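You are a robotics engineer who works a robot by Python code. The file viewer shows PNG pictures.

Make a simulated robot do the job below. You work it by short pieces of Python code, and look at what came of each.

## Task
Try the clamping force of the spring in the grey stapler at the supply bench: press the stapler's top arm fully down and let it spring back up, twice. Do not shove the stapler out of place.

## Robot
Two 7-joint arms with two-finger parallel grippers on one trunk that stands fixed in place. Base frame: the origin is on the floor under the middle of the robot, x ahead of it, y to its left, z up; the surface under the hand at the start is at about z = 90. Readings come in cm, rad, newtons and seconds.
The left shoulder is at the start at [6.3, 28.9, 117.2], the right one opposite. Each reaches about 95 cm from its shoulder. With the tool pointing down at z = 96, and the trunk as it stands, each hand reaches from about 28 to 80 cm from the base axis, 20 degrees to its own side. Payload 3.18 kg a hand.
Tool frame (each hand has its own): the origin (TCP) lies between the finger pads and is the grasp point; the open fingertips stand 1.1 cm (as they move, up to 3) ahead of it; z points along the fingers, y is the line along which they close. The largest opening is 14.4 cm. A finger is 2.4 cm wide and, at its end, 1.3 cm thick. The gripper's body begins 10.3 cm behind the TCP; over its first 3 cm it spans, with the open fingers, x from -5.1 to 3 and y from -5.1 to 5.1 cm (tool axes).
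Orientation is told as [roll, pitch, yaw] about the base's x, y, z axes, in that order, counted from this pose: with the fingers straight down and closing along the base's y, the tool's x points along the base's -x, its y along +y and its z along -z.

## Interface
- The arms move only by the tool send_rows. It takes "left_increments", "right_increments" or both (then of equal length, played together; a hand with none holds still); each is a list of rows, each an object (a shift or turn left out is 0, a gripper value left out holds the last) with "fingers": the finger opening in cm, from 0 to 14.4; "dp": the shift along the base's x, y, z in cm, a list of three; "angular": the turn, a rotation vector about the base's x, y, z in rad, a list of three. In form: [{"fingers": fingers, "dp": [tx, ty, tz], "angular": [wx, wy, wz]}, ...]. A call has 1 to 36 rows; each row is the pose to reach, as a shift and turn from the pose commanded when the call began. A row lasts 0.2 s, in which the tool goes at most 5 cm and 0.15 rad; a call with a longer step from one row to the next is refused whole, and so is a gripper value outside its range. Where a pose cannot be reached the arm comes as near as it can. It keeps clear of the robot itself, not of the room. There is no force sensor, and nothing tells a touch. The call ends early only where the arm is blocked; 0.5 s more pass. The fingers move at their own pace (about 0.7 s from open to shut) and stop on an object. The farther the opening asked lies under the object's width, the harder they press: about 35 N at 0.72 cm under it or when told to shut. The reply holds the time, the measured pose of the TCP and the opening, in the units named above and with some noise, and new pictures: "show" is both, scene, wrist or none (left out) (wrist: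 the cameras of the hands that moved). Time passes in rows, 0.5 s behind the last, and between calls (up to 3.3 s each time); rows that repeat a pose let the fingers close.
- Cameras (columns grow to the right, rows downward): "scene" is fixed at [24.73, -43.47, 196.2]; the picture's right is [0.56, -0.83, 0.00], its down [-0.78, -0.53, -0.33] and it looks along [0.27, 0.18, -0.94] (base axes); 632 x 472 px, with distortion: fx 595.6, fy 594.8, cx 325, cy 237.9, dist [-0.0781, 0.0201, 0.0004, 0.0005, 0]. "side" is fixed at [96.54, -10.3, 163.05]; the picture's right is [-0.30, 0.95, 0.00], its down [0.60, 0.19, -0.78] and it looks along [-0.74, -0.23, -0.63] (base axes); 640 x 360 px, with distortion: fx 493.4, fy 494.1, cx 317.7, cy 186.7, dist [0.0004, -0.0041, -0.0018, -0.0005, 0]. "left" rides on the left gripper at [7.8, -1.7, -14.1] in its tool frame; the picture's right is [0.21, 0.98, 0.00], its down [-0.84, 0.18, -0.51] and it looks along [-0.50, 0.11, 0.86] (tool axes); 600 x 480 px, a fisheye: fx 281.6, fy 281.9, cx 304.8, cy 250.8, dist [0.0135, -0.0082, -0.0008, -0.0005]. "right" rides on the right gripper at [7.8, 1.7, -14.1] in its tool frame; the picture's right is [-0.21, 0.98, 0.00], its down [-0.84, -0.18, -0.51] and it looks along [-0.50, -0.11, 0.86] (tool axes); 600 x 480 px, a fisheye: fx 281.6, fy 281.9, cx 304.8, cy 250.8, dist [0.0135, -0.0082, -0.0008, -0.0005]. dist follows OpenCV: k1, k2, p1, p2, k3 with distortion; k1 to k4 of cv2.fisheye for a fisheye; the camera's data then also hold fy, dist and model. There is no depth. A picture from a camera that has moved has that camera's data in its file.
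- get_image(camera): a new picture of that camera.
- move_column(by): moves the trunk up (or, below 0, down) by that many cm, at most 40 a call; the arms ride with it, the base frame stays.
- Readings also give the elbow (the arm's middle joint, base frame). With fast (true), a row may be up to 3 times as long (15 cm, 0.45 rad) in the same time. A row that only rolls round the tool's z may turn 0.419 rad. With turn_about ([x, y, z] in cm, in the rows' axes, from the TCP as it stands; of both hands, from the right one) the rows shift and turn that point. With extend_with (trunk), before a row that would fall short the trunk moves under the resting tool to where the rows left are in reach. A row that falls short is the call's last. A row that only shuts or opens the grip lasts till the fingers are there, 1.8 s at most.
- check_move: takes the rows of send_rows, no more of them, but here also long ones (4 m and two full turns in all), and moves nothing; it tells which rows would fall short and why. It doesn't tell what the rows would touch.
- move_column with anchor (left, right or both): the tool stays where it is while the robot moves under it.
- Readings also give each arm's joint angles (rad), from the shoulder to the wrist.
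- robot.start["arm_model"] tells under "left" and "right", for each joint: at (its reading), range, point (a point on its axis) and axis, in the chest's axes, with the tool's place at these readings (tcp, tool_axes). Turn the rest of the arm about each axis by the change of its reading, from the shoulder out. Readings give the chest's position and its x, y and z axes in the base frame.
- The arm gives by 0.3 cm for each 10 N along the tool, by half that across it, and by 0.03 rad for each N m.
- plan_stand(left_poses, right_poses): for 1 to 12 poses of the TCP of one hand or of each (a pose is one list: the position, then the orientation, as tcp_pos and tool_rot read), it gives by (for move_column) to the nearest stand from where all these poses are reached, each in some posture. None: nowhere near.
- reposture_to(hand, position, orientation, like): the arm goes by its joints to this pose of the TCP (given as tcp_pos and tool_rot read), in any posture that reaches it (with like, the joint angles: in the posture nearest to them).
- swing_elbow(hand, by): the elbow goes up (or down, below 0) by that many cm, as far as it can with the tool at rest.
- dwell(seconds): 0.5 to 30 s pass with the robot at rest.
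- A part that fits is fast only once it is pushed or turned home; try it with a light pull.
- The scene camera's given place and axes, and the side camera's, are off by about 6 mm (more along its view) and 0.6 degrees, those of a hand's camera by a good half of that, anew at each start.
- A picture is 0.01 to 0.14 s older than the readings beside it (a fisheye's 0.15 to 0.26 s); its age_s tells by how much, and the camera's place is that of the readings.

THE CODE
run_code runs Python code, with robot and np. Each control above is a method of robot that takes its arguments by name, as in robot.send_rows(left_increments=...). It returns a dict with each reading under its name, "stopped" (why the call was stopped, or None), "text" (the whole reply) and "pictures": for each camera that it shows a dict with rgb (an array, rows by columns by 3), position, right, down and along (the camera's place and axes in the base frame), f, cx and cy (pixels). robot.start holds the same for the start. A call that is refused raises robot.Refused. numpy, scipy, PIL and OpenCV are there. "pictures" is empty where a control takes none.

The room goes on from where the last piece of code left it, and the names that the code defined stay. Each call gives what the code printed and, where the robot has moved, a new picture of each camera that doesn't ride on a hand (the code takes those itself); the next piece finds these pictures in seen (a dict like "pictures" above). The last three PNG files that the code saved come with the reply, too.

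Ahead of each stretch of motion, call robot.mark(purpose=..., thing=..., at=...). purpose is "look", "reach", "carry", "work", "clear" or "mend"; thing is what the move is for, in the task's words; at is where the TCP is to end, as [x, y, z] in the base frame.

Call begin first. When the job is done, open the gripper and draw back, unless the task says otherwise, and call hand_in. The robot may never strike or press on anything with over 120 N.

Request:
begin()

```text
The code runs in /workdir/runs/start0.
t: 0.0
left_tcp_pos: [41.93, -0.15, 122.78]
left_tool_rot: [-0.001, -0.002, 0.003]
left_gripper_width: 14.41
left_joint angles: [2.276, 0.166, -1.487, 1.515, -1.717, 2.211, -2.482]
left_elbow: [35.05, 31.51, 139.53]
right_tcp_pos: [19.82, -69.39, 115.91]
right_tool_rot: [0.0, 0.0, 0.0]
right_gripper_width: 14.35
right_joint angles: [2.058, 0.281, 1.115, 1.777, 0.297, 2.232, 0.14]
right_elbow: [36.69, -41.69, 132.73]
trunk travel left (down, up): [-25.3, 11.6]
chest position: [4.35, 0.0, 117.34]
chest axes: [[0.9981, 0.0, -0.0609], [0.0, 1.0, 0.0], [0.0609, 0.0, 0.9981]]
at 0 s; pictures: scene, side
```

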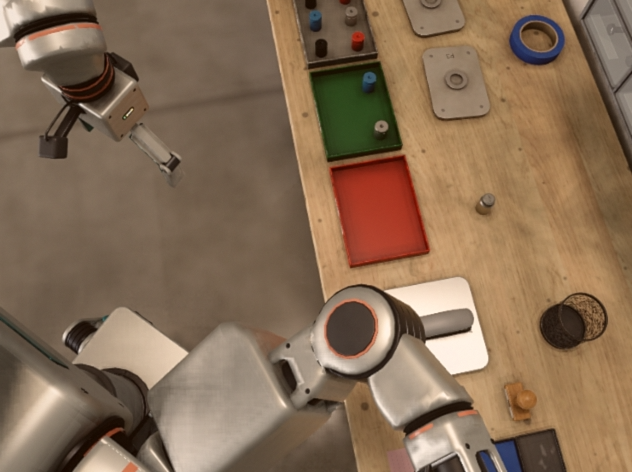

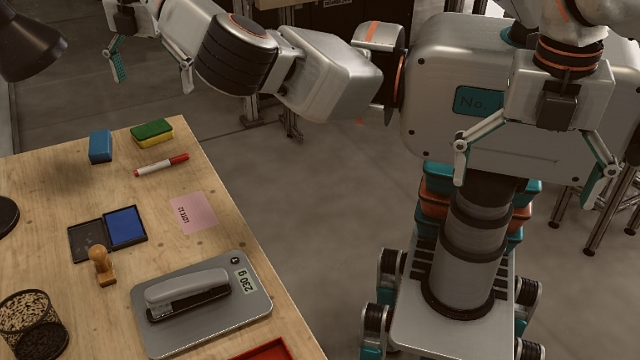

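```python
import numpy as np, cv2
from PIL import Image
S=robot.start
print(S.keys())
for k,v in S.items():
    if k not in('pictures','text'): print(k,v)
for k,p in S['pictures'].items():
    print(k,{a:b for a,b in p.items() if a!='rgb'})
def crop(p,box,s,name):
    im=Image.fromarray(p['rgb'] if isinstance(p,dict) else p).crop(box); im=im.resize((im.width*s,im.height*s),Image.BICUBIC); im.save(name)
crop(S['pictures']['side'],(110,230,290,360),6,'side.png')
crop(S['pictures']['scene'],(360,260,520,390),6,'scene.png')
```

```text
dict_keys(['stopped', 'text', 't', 'left_tcp_pos', 'left_tool_rot', 'left_gripper_width', 'left_joint angles', 'left_elbow', 'right_tcp_pos', 'right_tool_rot', 'right_gripper_width', 'right_joint angles', 'right_elbow', 'trunk travel left (down, up)', 'chest position', 'chest axes', 'pictures', 'arm_model'])
stopped None
t 0.0
left_tcp_pos [41.93, -0.15, 122.78]
left_tool_rot [-0.001, -0.002, 0.003]
left_gripper_width 14.41
left_joint angles [2.276, 0.166, -1.487, 1.515, -1.717, 2.211, -2.482]
left_elbow [35.05, 31.51, 139.53]
right_tcp_pos [19.82, -69.39, 115.91]
right_tool_rot [0.0, 0.0, 0.0]
right_gripper_width 14.35
right_joint angles [2.058, 0.281, 1.115, 1.777, 0.297, 2.232, 0.14]
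right_elbow [36.69, -41.69, 132.73]
trunk travel left (down, up) [-25.3, 11.6]
chest position [4.35, 0.0, 117.34]
chest axes [[0.9981, 0.0, -0.0609], [0.0, 1.0, 0.0], [0.0609, 0.0, 0.9981]]
arm_model {'left': {'at': [2.27608, 0.16633, -1.48702, 1.51425, -1.7174, 2.21116, -2.48116], 'range': [[-1.15192, 2.96706], [-0.40143, 2.56563], [-2.56563, 2.56563], [0.03491, 2.51327], [-2.86234, 2.86234], [-2.86234, 2.86234], [-3.00197, 3.00197]], 'point': [[2.0, 21.56, 0.0], [2.0, 28.86, 0.0], [10.2, 30.66, 6.98], [29.56, 31.81, 23.81], [33.11, 22.05, 27.99], [35.71, -0.16, 32.71], [36.04, -0.16, 27.22]], 'axis': [[0.0, -1.0, 0.0], [-0.6483, 0.0, 0.7614], [-0.7509, -0.1655, -0.6394], [0.6566, -0.0824, -0.7497], [-0.1137, 0.9718, -0.2065], [0.4988, 0.6857, 0.5301], [-0.0602, 0.0015, 0.9982]], 'slides': [False, False, False, False, False, False, False], 'tcp': [37.22, -0.19, 7.66], 'tool_axes': [[-0.9982, -0.0021, -0.0602], [-0.002, 1.0, -0.0016], [0.0602, -0.0015, -0.9982]]}, 'right': {'at': [2.05792, 0.28135, 1.11474, 1.77709, 0.29583, 2.2321, 0.13963], 'range': [[-1.15192, 2.96706], [-0.40143, 2.56563], [-2.56563, 2.56563], [0.03491, 2.51327], [-2.86234, 2.86234], [-2.86234, 2.86234], [-3.00197, 3.00197]], 'point': [[2.0, -21.57, 0.0], [2.0, -28.86, 0.0], [11.27, -31.89, 4.91], [31.57, -41.66, 17.22], [27.54, -51.53, 20.65], [14.03, -69.52, 24.64], [14.36, -69.52, 19.15]], 'axis': [[0.0, -1.0, 0.0], [0.4681, 0.0, -0.8837], [0.8489, -0.2776, 0.4497], [0.3122, -0.4231, -0.8506], [-0.5913, -0.7873, 0.1746], [0.1506, -0.8575, -0.4919], [0.0609, 0.0, -0.9981]], 'slides': [False, False, False, False, False, False, False], 'tcp': [15.56, -69.52, -0.41], 'tool_axes': [[-0.9981, 0.0001, -0.0609], [0.0001, 1.0, 0.0], [0.0609, 0.0, -0.9981]]}}
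scene {'position': array([ 24.73, -43.47, 196.2 ]), 'right': array([ 0.5632, -0.8263,  0.    ]), 'down': array([-0.7806, -0.532 , -0.3279]), 'along': array([ 0.271 ,  0.1847, -0.9447]), 'f': 595.6, 'cx': 325.0, 'cy': 237.9, 'fy': 594.8, 'dist': array([-0.0781,  0.0201,  0.0004,  0.0005,  0.    ]), 'model': 'radial', 'age_s': 0.075}
right {'position': array([ 11.86, -67.94, 130.14]), 'right': array([0.2109, 0.9774, 0.0012]), 'down': array([ 0.8422, -0.1824,  0.5072]), 'along': array([ 0.496 , -0.106 , -0.8618]), 'f': 281.6, 'cx': 304.8, 'cy': 250.8, 'fy': 281.9, 'dist': array([ 0.0135, -0.0082, -0.0008, -0.0005]), 'model': 'fisheye', 'age_s': 0.242}
left {'position': array([ 34.16,  -1.86, 136.96]), 'right': array([-0.2103,  0.9776, -0.0012]), 'down': array([0.8426, 0.1819, 0.507 ]), 'along': array([ 0.496 ,  0.1056, -0.862 ]), 'f': 281.6, 'cx': 304.8, 'cy': 250.8, 'fy': 281.9, 'dist': array([ 0.0135, -0.0082, -0.0008, -0.0005]), 'model': 'fisheye', 'age_s': 0.159}
side {'position': array([ 96.54, -10.3 , 163.05]), 'right': array([-0.3015,  0.9535,  0.    ]), 'down': array([ 0.6   ,  0.1897, -0.7772]), 'along': array([-0.7411, -0.2343, -0.6292]), 'f': 493.4, 'cx': 317.7, 'cy': 186.7, 'fy': 494.1, 'dist': array([ 0.0004, -0.0041, -0.0018, -0.0005,  0.    ]), 'model': 'radial', 'age_s': 0.072}
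at 0 s; pictures: side.png, scene.png
```

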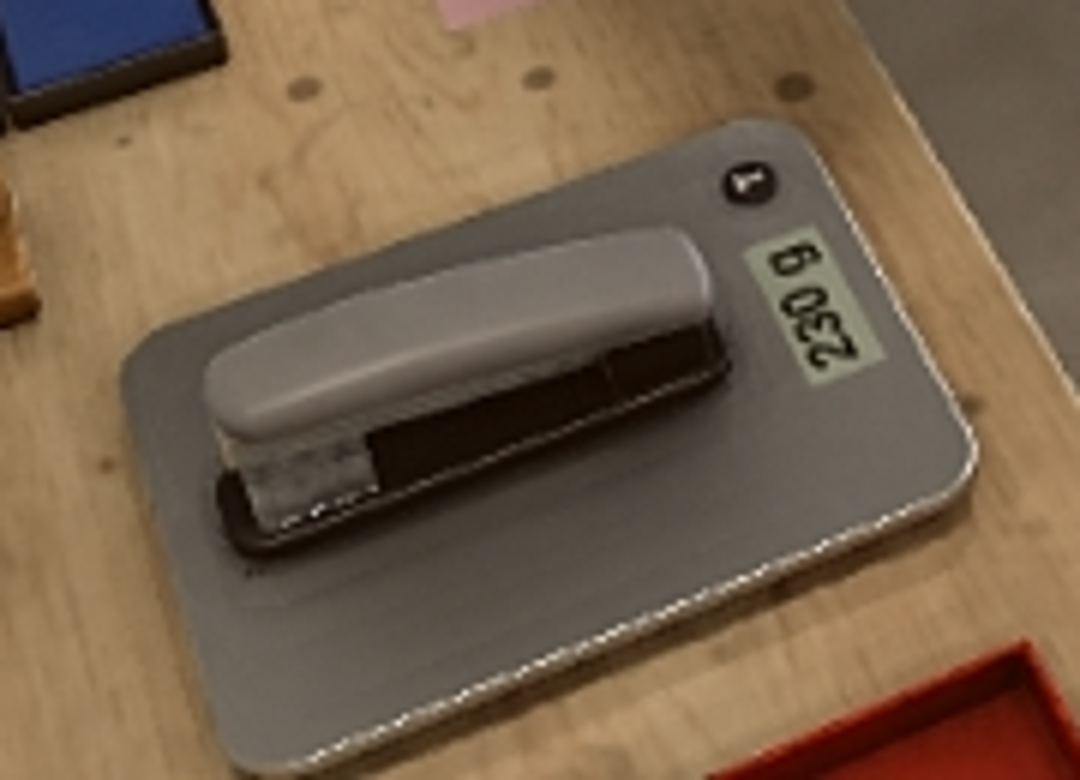

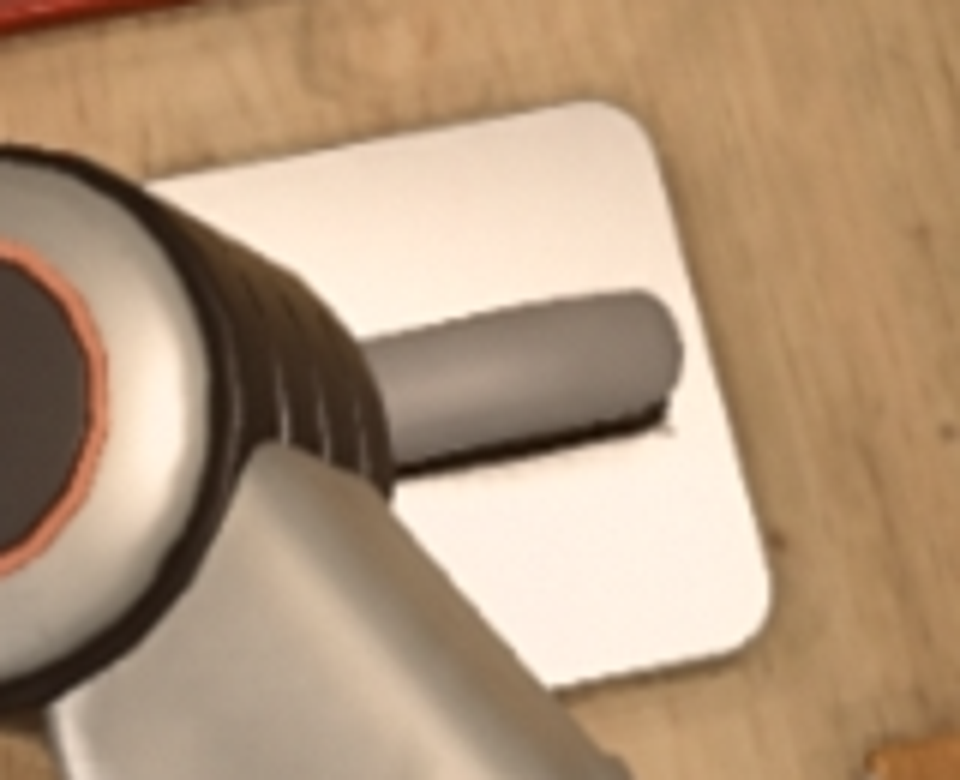

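```python
Image.fromarray(S['pictures']['right']['rgb']).resize((1200,960),Image.BICUBIC).save('r.png')
Image.fromarray(S['pictures']['left']['rgb']).resize((1200,960),Image.BICUBIC).save('l.png')
r=robot.get_image(camera='side'); print(r.keys())
```

```text
dict_keys(['stopped', 'text', 'taken', 'pictures'])
at 0 s; pictures: r.png, l.png
```

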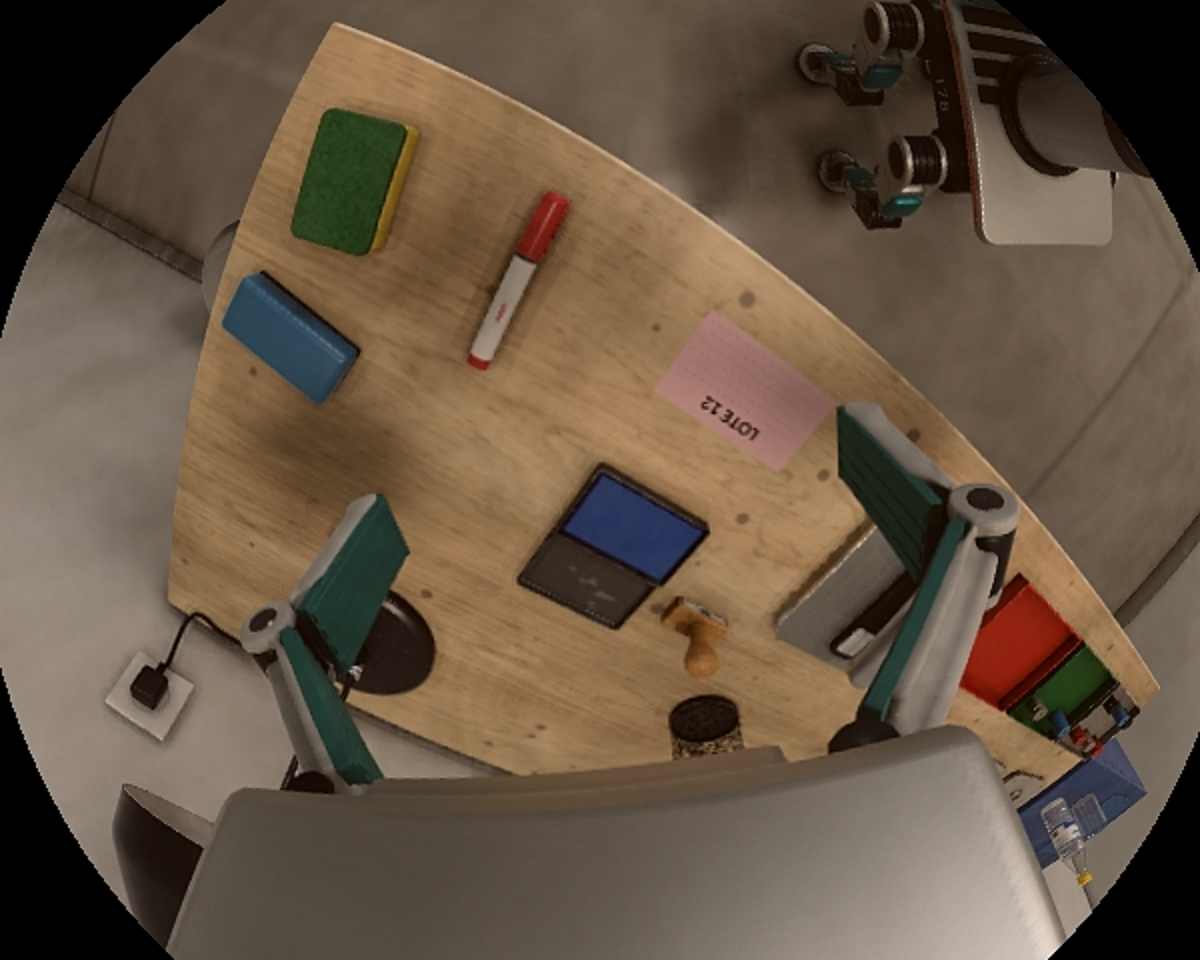

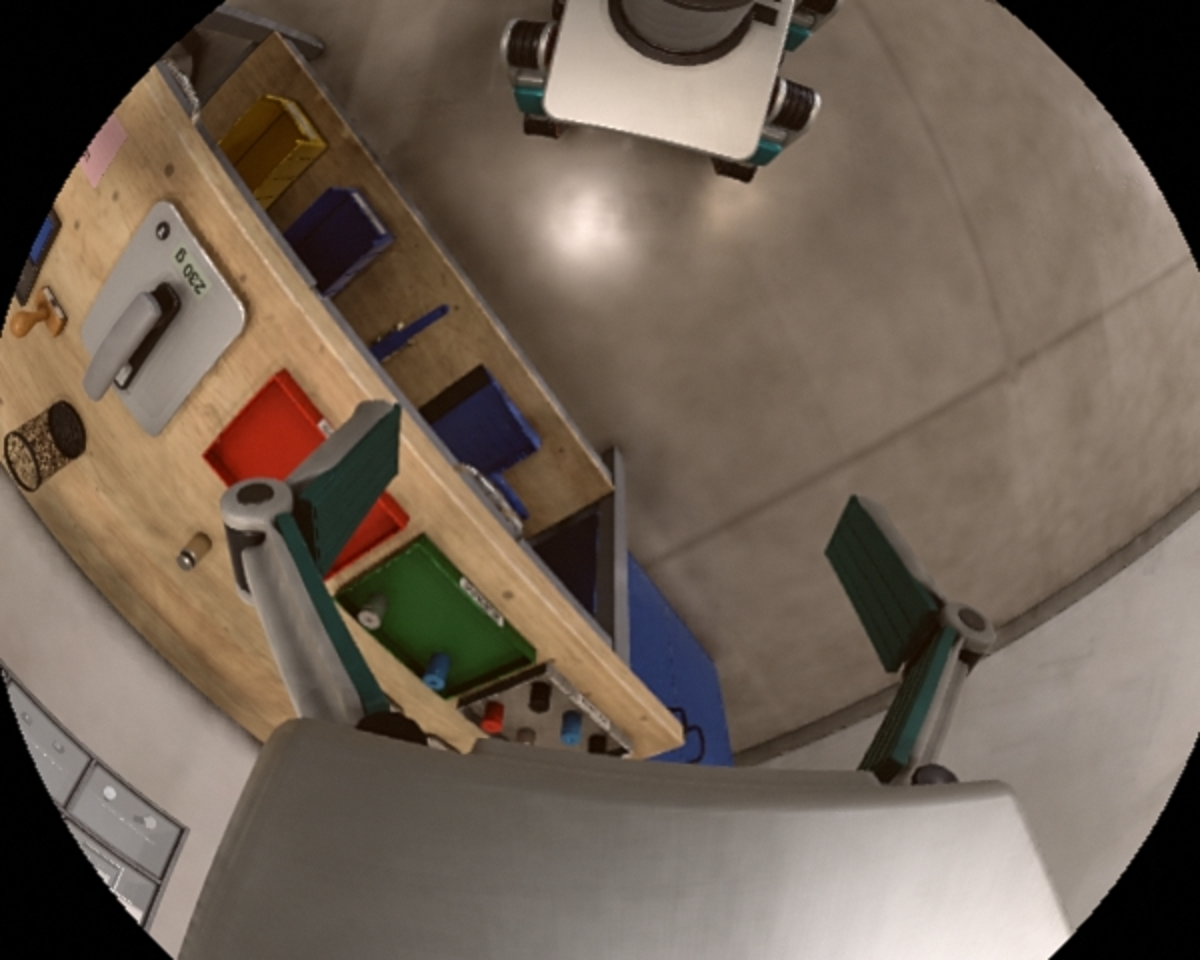

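```python
def avg(cam,n=6):
    ps=[robot.get_image(camera=cam)['pictures'][cam] for i in range(n)]
    p=dict(ps[-1]); p['rgb']=np.mean([q['rgb'].astype(float) for q in ps],0).round().astype(np.uint8); return p
P={c:avg(c) for c in ['scene','side','left','right']}
def crop(p,box,s,name,gamma=1.0,grid=None):
    a=p['rgb'] if isinstance(p,dict) else p
    a=(255*(a/255.)**gamma).astype(np.uint8)
    im=Image.fromarray(a).crop(box); im=im.resize((im.width*s,im.height*s),Image.LANCZOS)
    if grid:
        from PIL import ImageDraw
        d=ImageDraw.Draw(im)
        for x in range(-(-box[0]//grid)*grid,box[2],grid):
            X=(x-box[0]+.5)*s; d.line([X,0,X,8],fill='yellow'); d.text((X+2,8),str(x),fill='yellow')
        for y in range(-(-box[1]//grid)*grid,box[3],grid):
            Y=(y-box[1]+.5)*s; d.line([0,Y,8,Y],fill='yellow'); d.text((10,Y-4),str(y),fill='yellow')
    im.save(name); return im
crop(P['left'],(30,90,130,225),8,'l.png',.7,10)
crop(P['right'],(380,250,500,360),8,'r.png',.7,10)
crop(P['side'],(135,255,245,335),10,'side.png',.6,10)
```

```text
at 0 s; pictures: l.png, r.png, side.png
```

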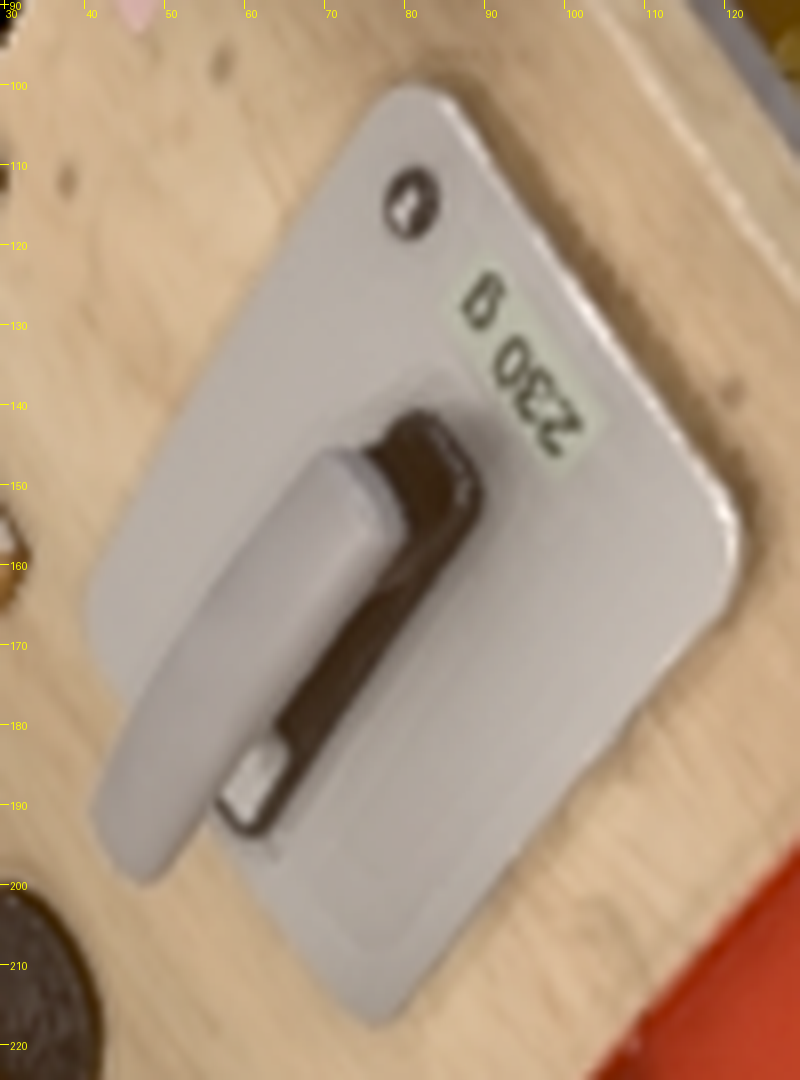

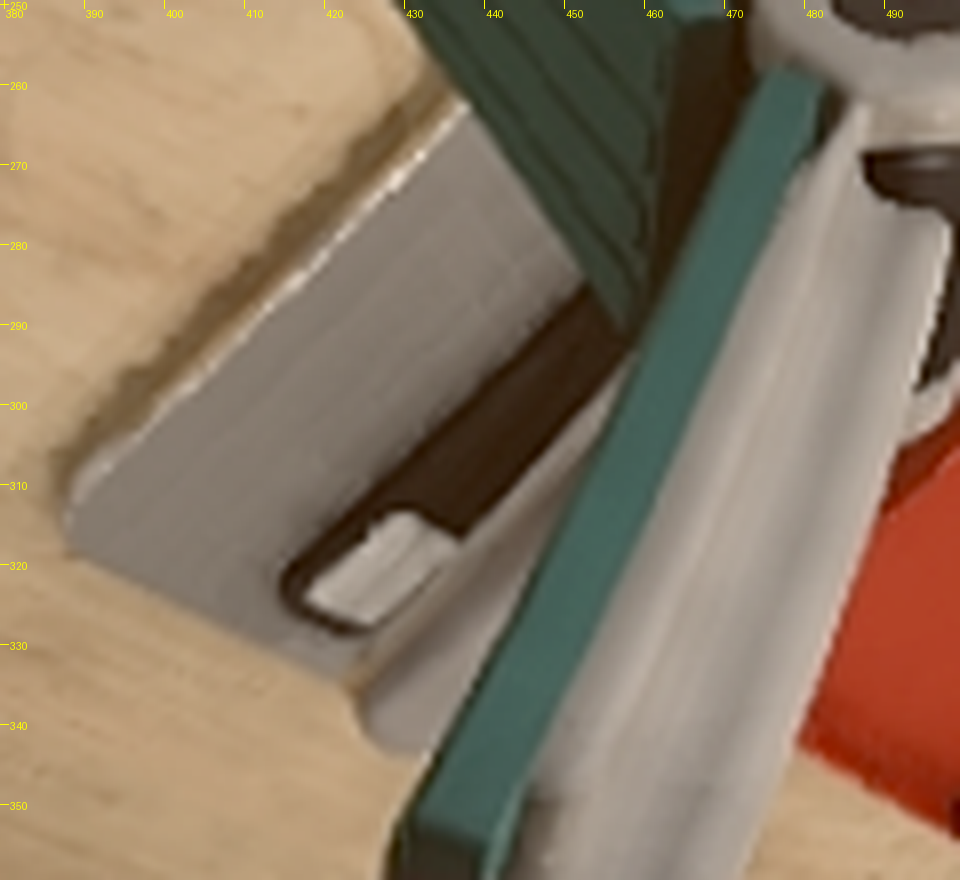

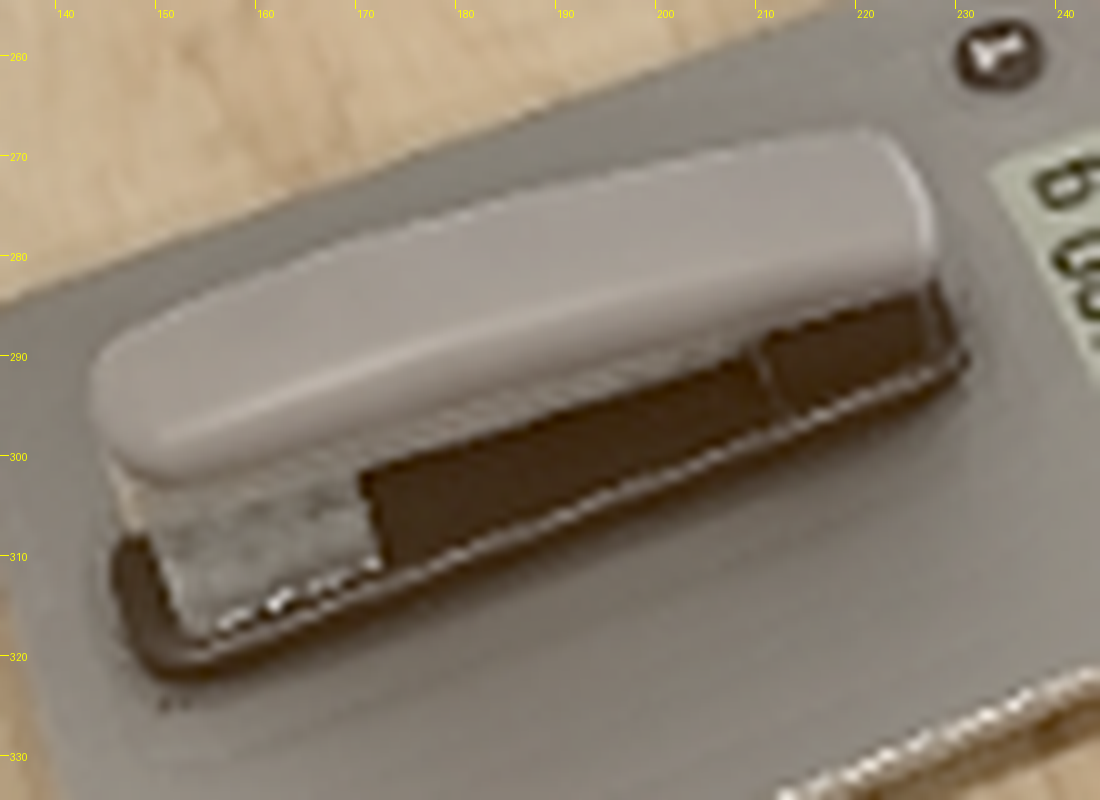

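```python
def Kof(p): return np.array([[p['f'],0,p['cx']],[0,p.get('fy',p['f']),p['cy']],[0,0,1.]])
def Rof(p): return np.array([p['right'],p['down'],p['along']],float)
def ray(p,uv):
    a=np.array([[uv]],float)
    if p['model']=='fisheye': n=cv2.fisheye.undistortPoints(a,Kof(p),np.array(p['dist'],float))[0,0]
    else: n=cv2.undistortPoints(a,Kof(p),np.array(p['dist'],float))[0,0]
    d=Rof(p).T@np.array([n[0],n[1],1]); return np.array(p['position'],float),d/np.linalg.norm(d)
def proj(p,X):
    X=np.atleast_2d(np.array(X,float)); c=(X-p['position'])@Rof(p).T
    if p['model']=='fisheye': return cv2.fisheye.projectPoints(c[:,None],np.zeros(3),np.zeros(3),Kof(p),np.array(p['dist'],float))[0][:,0]
    return cv2.projectPoints(c,np.zeros(3),np.zeros(3),Kof(p),np.array(p['dist'],float))[0][:,0]
def onz(p,uv,z):
    o,d=ray(p,uv); return o+d*(z-o[2])/d[2]
def tri(obs):
    A=np.zeros((3,3));b=np.zeros(3);rs=[ray(p,uv) for p,uv in obs]
    for o,d in rs: M=np.eye(3)-np.outer(d,d);A+=M;b+=M@o
    X=np.linalg.solve(A,b); return X.round(2),[round(float(np.linalg.norm(np.cross(X-o,d))),2) for o,d in rs]
np.set_printoptions(suppress=True,precision=2)
print('T btn',tri([(P['side'],(234.3,260)),(P['left'],(80.8,114.8))]))
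print('anvil near corner +',tri([(P['side'],(172.5,311)),(P['left'],(65.8,184.5)),(P['right'],(439,318))]))
print('anvil far corner +',tri([(P['side'],(153.5,318)),(P['left'],(61,192)),(P['right'],(425,327.5))]))
print('nose',tri([(P['side'],(145,296)),(P['left'],(44,197)),(P['right'],(428,341)),(P['scene'],(473,318.5))]))
print('rear top',tri([(P['side'],(225,274)),(P['left'],(75,150))]))
print('knot',tri([(P['side'],(242,244.5)),(P['left'],(84,85)),(P['right'],(456,217.5))]))
print('knot2',tri([(P['side'],(199.6,242.8)),(P['left'],(57,97.5)),(P['right'],(412,237.5))]))
print('knot3',tri([(P['side'],(160.5,244.7)),(P['left'],(38,112)),(P['right'],(371,259.5))]))
crop(P['scene'],(400,265,510,385),8,'scene.png',1,10)
```

```text
T btn (array([ 39.72, -44.7 ,  92.  ]), [0.64, 0.64])
anvil near corner + (array([ 54.34, -49.46,  92.81]), [0.6, 0.62, 0.04])
anvil far corner + (array([ 56.5 , -52.09,  92.41]), [0.63, 0.74, 0.25])
nose (array([ 55.62, -53.03,  96.93]), [0.64, 0.73, 0.15, 0.26])
rear top (array([ 45.96, -43.21,  95.35]), [0.62, 0.62])
knot (array([ 33.87, -46.13,  89.99]), [0.62, 0.65, 0.19])
knot2 (array([ 36.05, -54.58,  90.07]), [0.58, 0.63, 0.17])
knot3 (array([ 38.9 , -62.01,  89.95]), [0.6, 0.68, 0.21])
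at 0 s; pictures: scene.png
```

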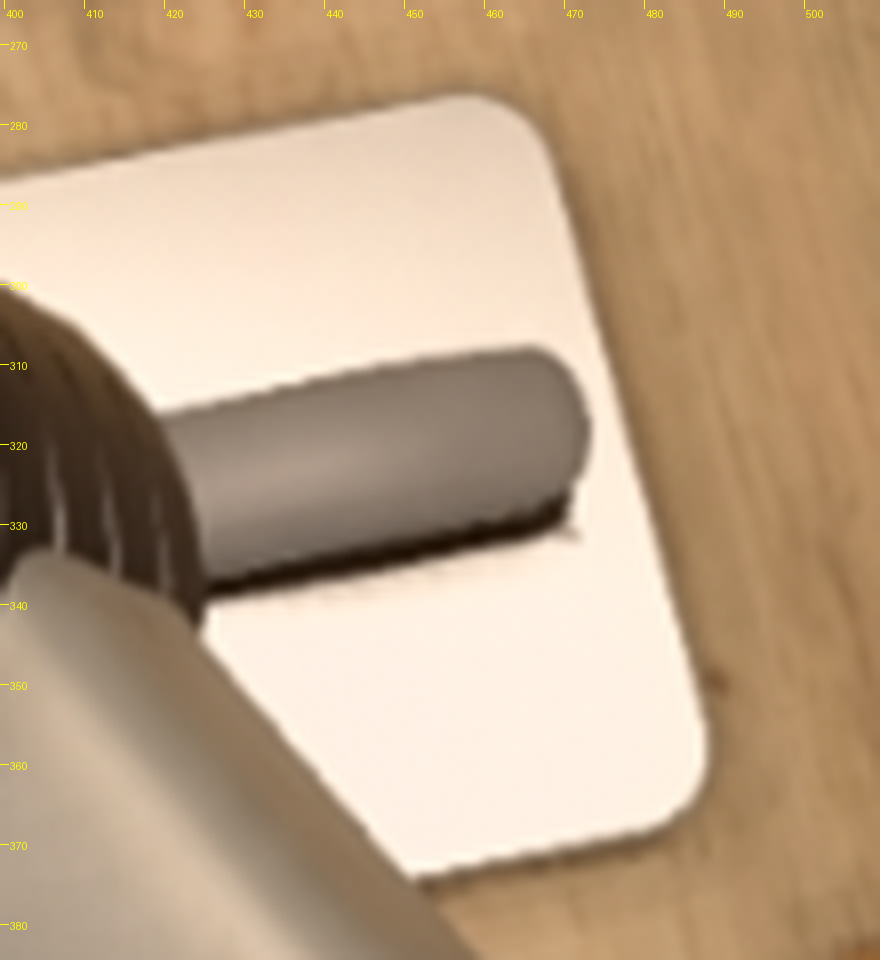

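```python
def head(a,b): d=np.array(b)-a; return np.degrees(np.arctan2(d[1],d[0])).round(1), np.linalg.norm(d).round(2)
for cam,a,b,z in [('side',(228,291.2),(157,319.5),92.7),('left',(89,154),(63.5,191),92.2),('right',(452,285),(416,319.5),92.2),('scene',(426,339.5),(468,331),92.0),('scene',(400,286.5),(454,276.5),91.8)]:
    A,B=onz(P[cam],a,z),onz(P[cam],b,z); print(cam,A,B,head(A,B))
print('lamp head',tri([(P['side'],(30,50)),(P['right'],(80,430))]))
print('cup top',tri([(P['side'],(23,310)),(P['scene'],(584,316)),(P['left'],(12,230))]))
print('stamp',tri([(P['side'],(98,252)),(P['scene'],(527,401)),(P['right'],(351,331))]))
from scipy.spatial.transform import Rotation as Rt
def rows_line(dp,rot,n,f0=None,f1=None,fin=0.7,zlate=False):
    rows=[]
    for i in range(1,n+1):
        t=i/n; s=(1-np.cos(np.pi*t))/2
        d=np.array(dp,float)*s
        if zlate: d[2]=dp[2]*(1-np.cos(np.pi*t**1.6))/2
        r={'dp':d.round(3).tolist(),'angular':(np.array(rot,float)*s).round(4).tolist()}
        if f0 is not None: r['fingers']=round(float(f0+(f1-f0)*min(1,t/fin)),2)
        rows.append(r)
    return rows
cmd=np.array(S['right_tcp_pos'],float)
hover=np.array([53.8,-51.3,105.0])
rows=rows_line(hover-cmd,[0,0,np.radians(-45)],15,14.4,0,zlate=True)
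print(robot.check_move(right_increments=rows)['text'])
print(robot.plan_stand(right_poses=[[53.8,-51.3,105,0,0,-.785],[54,-51.5,97,0,0,-.785]])['text'])
```

```text
side [ 46.98 -42.87  92.7 ] [ 56.16 -51.74  92.7 ] (np.float64(-44.0), np.float64(12.76))
left [ 47.6  -41.41  92.2 ] [ 56.28 -50.34  92.2 ] (np.float64(-45.8), np.float64(12.46))
right [ 46.81 -47.19  92.2 ] [ 53.86 -54.33  92.2 ] (np.float64(-45.3), np.float64(10.04))
scene [ 48.99 -48.39  92.  ] [ 54.44 -53.78  92.  ] (np.float64(-44.7), np.float64(7.67))
scene [ 54.62 -39.5   91.8 ] [ 61.75 -46.66  91.8 ] (np.float64(-45.1), np.float64(10.11))
lamp head (array([ 27.55, -89.84, 124.48]), [0.59, 0.59])
cup top (array([ 65.34, -68.04,  99.15]), [0.79, 0.19, 0.82])
stamp (array([ 48.65, -67.55,  96.58]), [0.23, 0.3, 0.09])
every row is in reach
by: 0.0
at 0 s; pictures: scene, side
```

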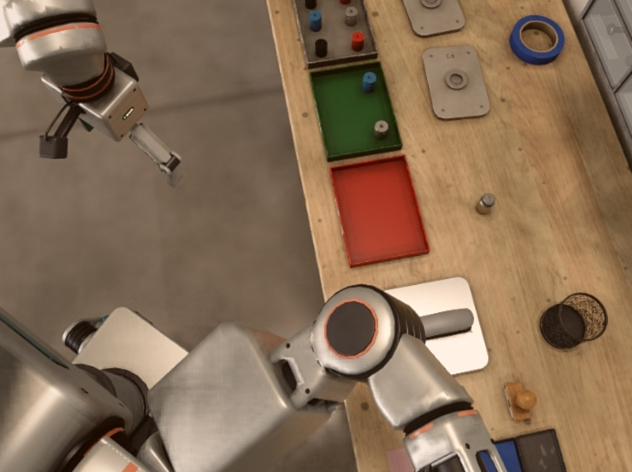

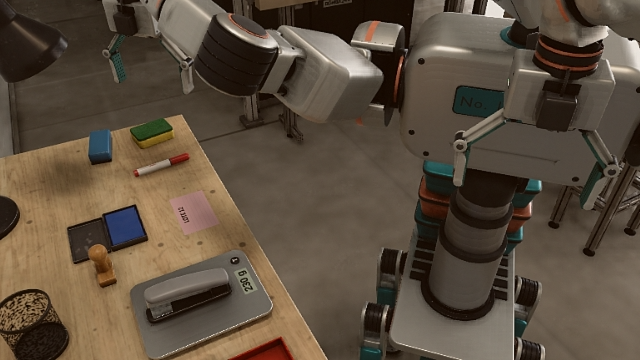

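```python
robot.mark(purpose='reach',thing="grey stapler's top arm",at=hover.tolist())
r=robot.send_rows(right_increments=rows,show='both'); print(r['text'])
cmd=hover.copy()
H={c:avg(c,5) for c in ['side','right','left','scene']}
Image.fromarray(H['right']['rgb']).resize((1200,960),Image.BICUBIC).save('r.png')
crop(H['side'],(110,200,290,345),6,'side.png',.7,10)
crop(H['left'],(0,90,140,260),6,'l.png',.7,10)
```

```text
t: 3.6
left_tcp_pos: [41.95, -0.15, 122.77]
left_tool_rot: [-0.001, -0.002, 0.003]
left_gripper_width: 14.41
left_joint angles: [2.271, 0.168, -1.487, 1.517, -1.717, 2.206, -2.478]
left_elbow: [35.28, 32.21, 139.45]
right_tcp_pos: [53.77, -51.53, 105.13]
right_tool_rot: [-0.004, 0.002, -0.78]
right_gripper_width: 0.0
right_joint angles: [1.555, -0.237, 1.112, 1.56, 0.506, 2.693, 1.489]
right_elbow: [42.32, -22.82, 116.2]
right joints allow a turn about the tool's z of: [1.571, 0.0]
trunk travel left (down, up): [-25.3, 11.6]
chest position: [4.22, -0.0, 117.54]
chest axes: [[0.9983, 0.0, -0.0583], [0.0, 1.0, 0.0001], [0.0583, -0.0001, 0.9983]]
at 4 s; pictures: scene, side, r.png, side.png, l.png
```

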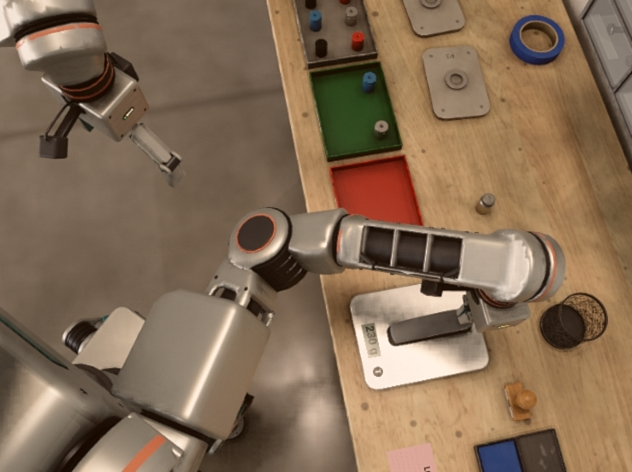

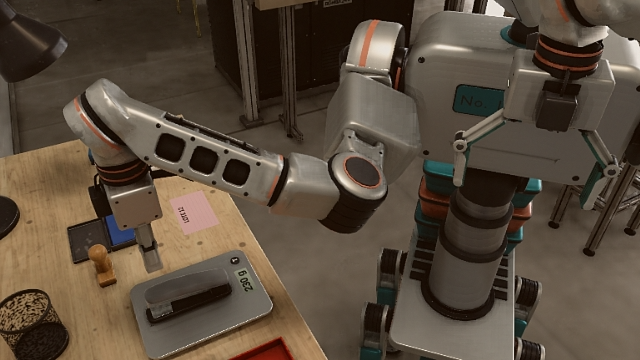

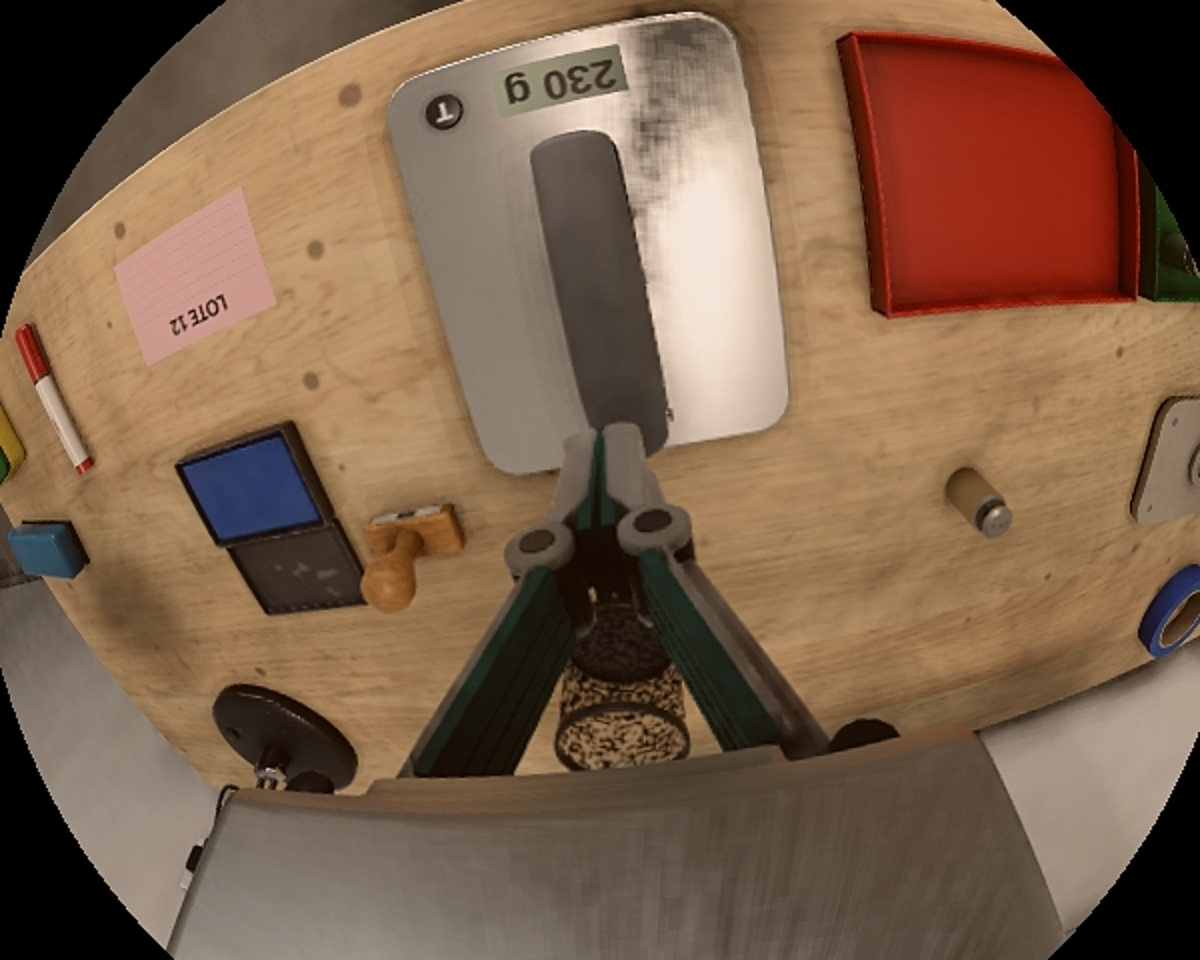

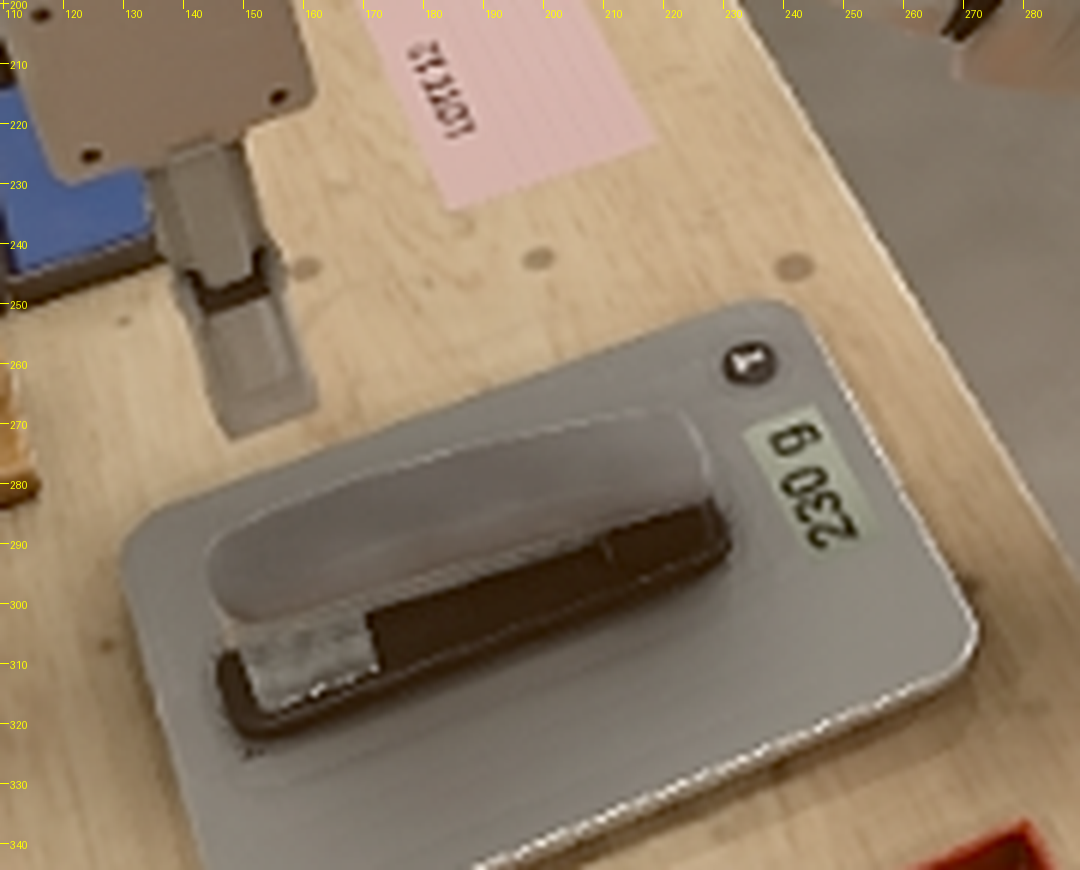

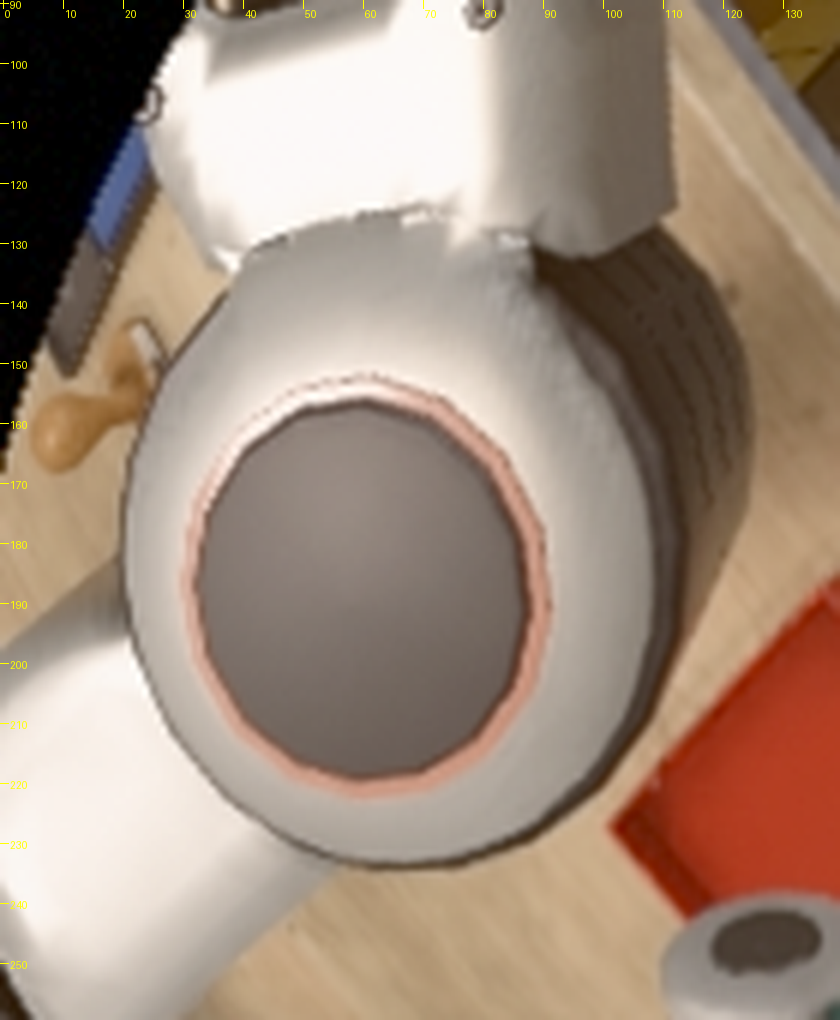

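```python
crop(H['right'],(230,10,360,250),5,'r.png',.8,10)
crop(H['scene'],(340,270,510,400),7,'scene.png',.8,10)
print({a:b for a,b in H['right'].items() if a!='rgb'})
def blob(p,uv,rad=5):
    g=cv2.GaussianBlur(p['rgb'].astype(float).mean(2),(0,0),.7)
    u,v=uv
    for _ in range(3):
        x0,y0=int(round(u)),int(round(v)); w=g[y0-rad:y0+rad+1,x0-rad:x0+rad+1]
        bg=np.median(np.r_[w[0],w[-1],w[:,0],w[:,-1]]); d=np.clip(bg-w,0,None); d=np.clip(d-.4*d.max(),0,None)
        yy,xx=np.mgrid[-rad:rad+1,-rad:rad+1]; u=x0+(d*xx).sum()/d.sum(); v=y0+(d*yy).sum()/d.sum()
    return (round(u,2),round(v,2))
cams={'side':P['side'],'scene':H['scene'],'left':P['left'],'r0':P['right'],'r1':H['right']}
for X in [[33.87,-46.13,90],[36.05,-54.58,90],[38.9,-62.01,90]]:
    print({k:proj(p,X)[0].round(1).tolist() for k,p in cams.items()})
Image.fromarray(H['scene']['rgb']).crop((300,150,632,472)).resize((996,966),Image.LANCZOS).save('scene2.png')
```

```text
{'position': array([ 49.28, -44.87, 119.33]), 'right': array([ 0.84,  0.55, -0.  ]), 'down': array([ 0.47, -0.72,  0.51]), 'along': array([ 0.28, -0.43, -0.86]), 'f': 281.6, 'cx': 304.8, 'cy': 250.8, 'fy': 281.9, 'dist': array([ 0.01, -0.01, -0.  , -0.  ]), 'model': 'fisheye', 'age_s': 0.235}
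{'side': [243.0, 247.3], 'scene': [367.5, 406.1], 'left': [81.2, 84.3], 'r0': [456.8, 216.7], 'r1': [173.9, 44.3]}
{'side': [200.7, 245.6], 'scene': [415.6, 423.5], 'left': [54.7, 97.3], 'r0': [412.3, 236.4], 'r1': [155.7, 121.2]}
{'side': [161.4, 247.3], 'scene': [461.2, 434.1], 'left': [35.4, 111.9], 'r0': [371.6, 258.6], 'r1': [153.2, 187.9]}
at 4 s; pictures: r.png, scene.png, scene2.png
```

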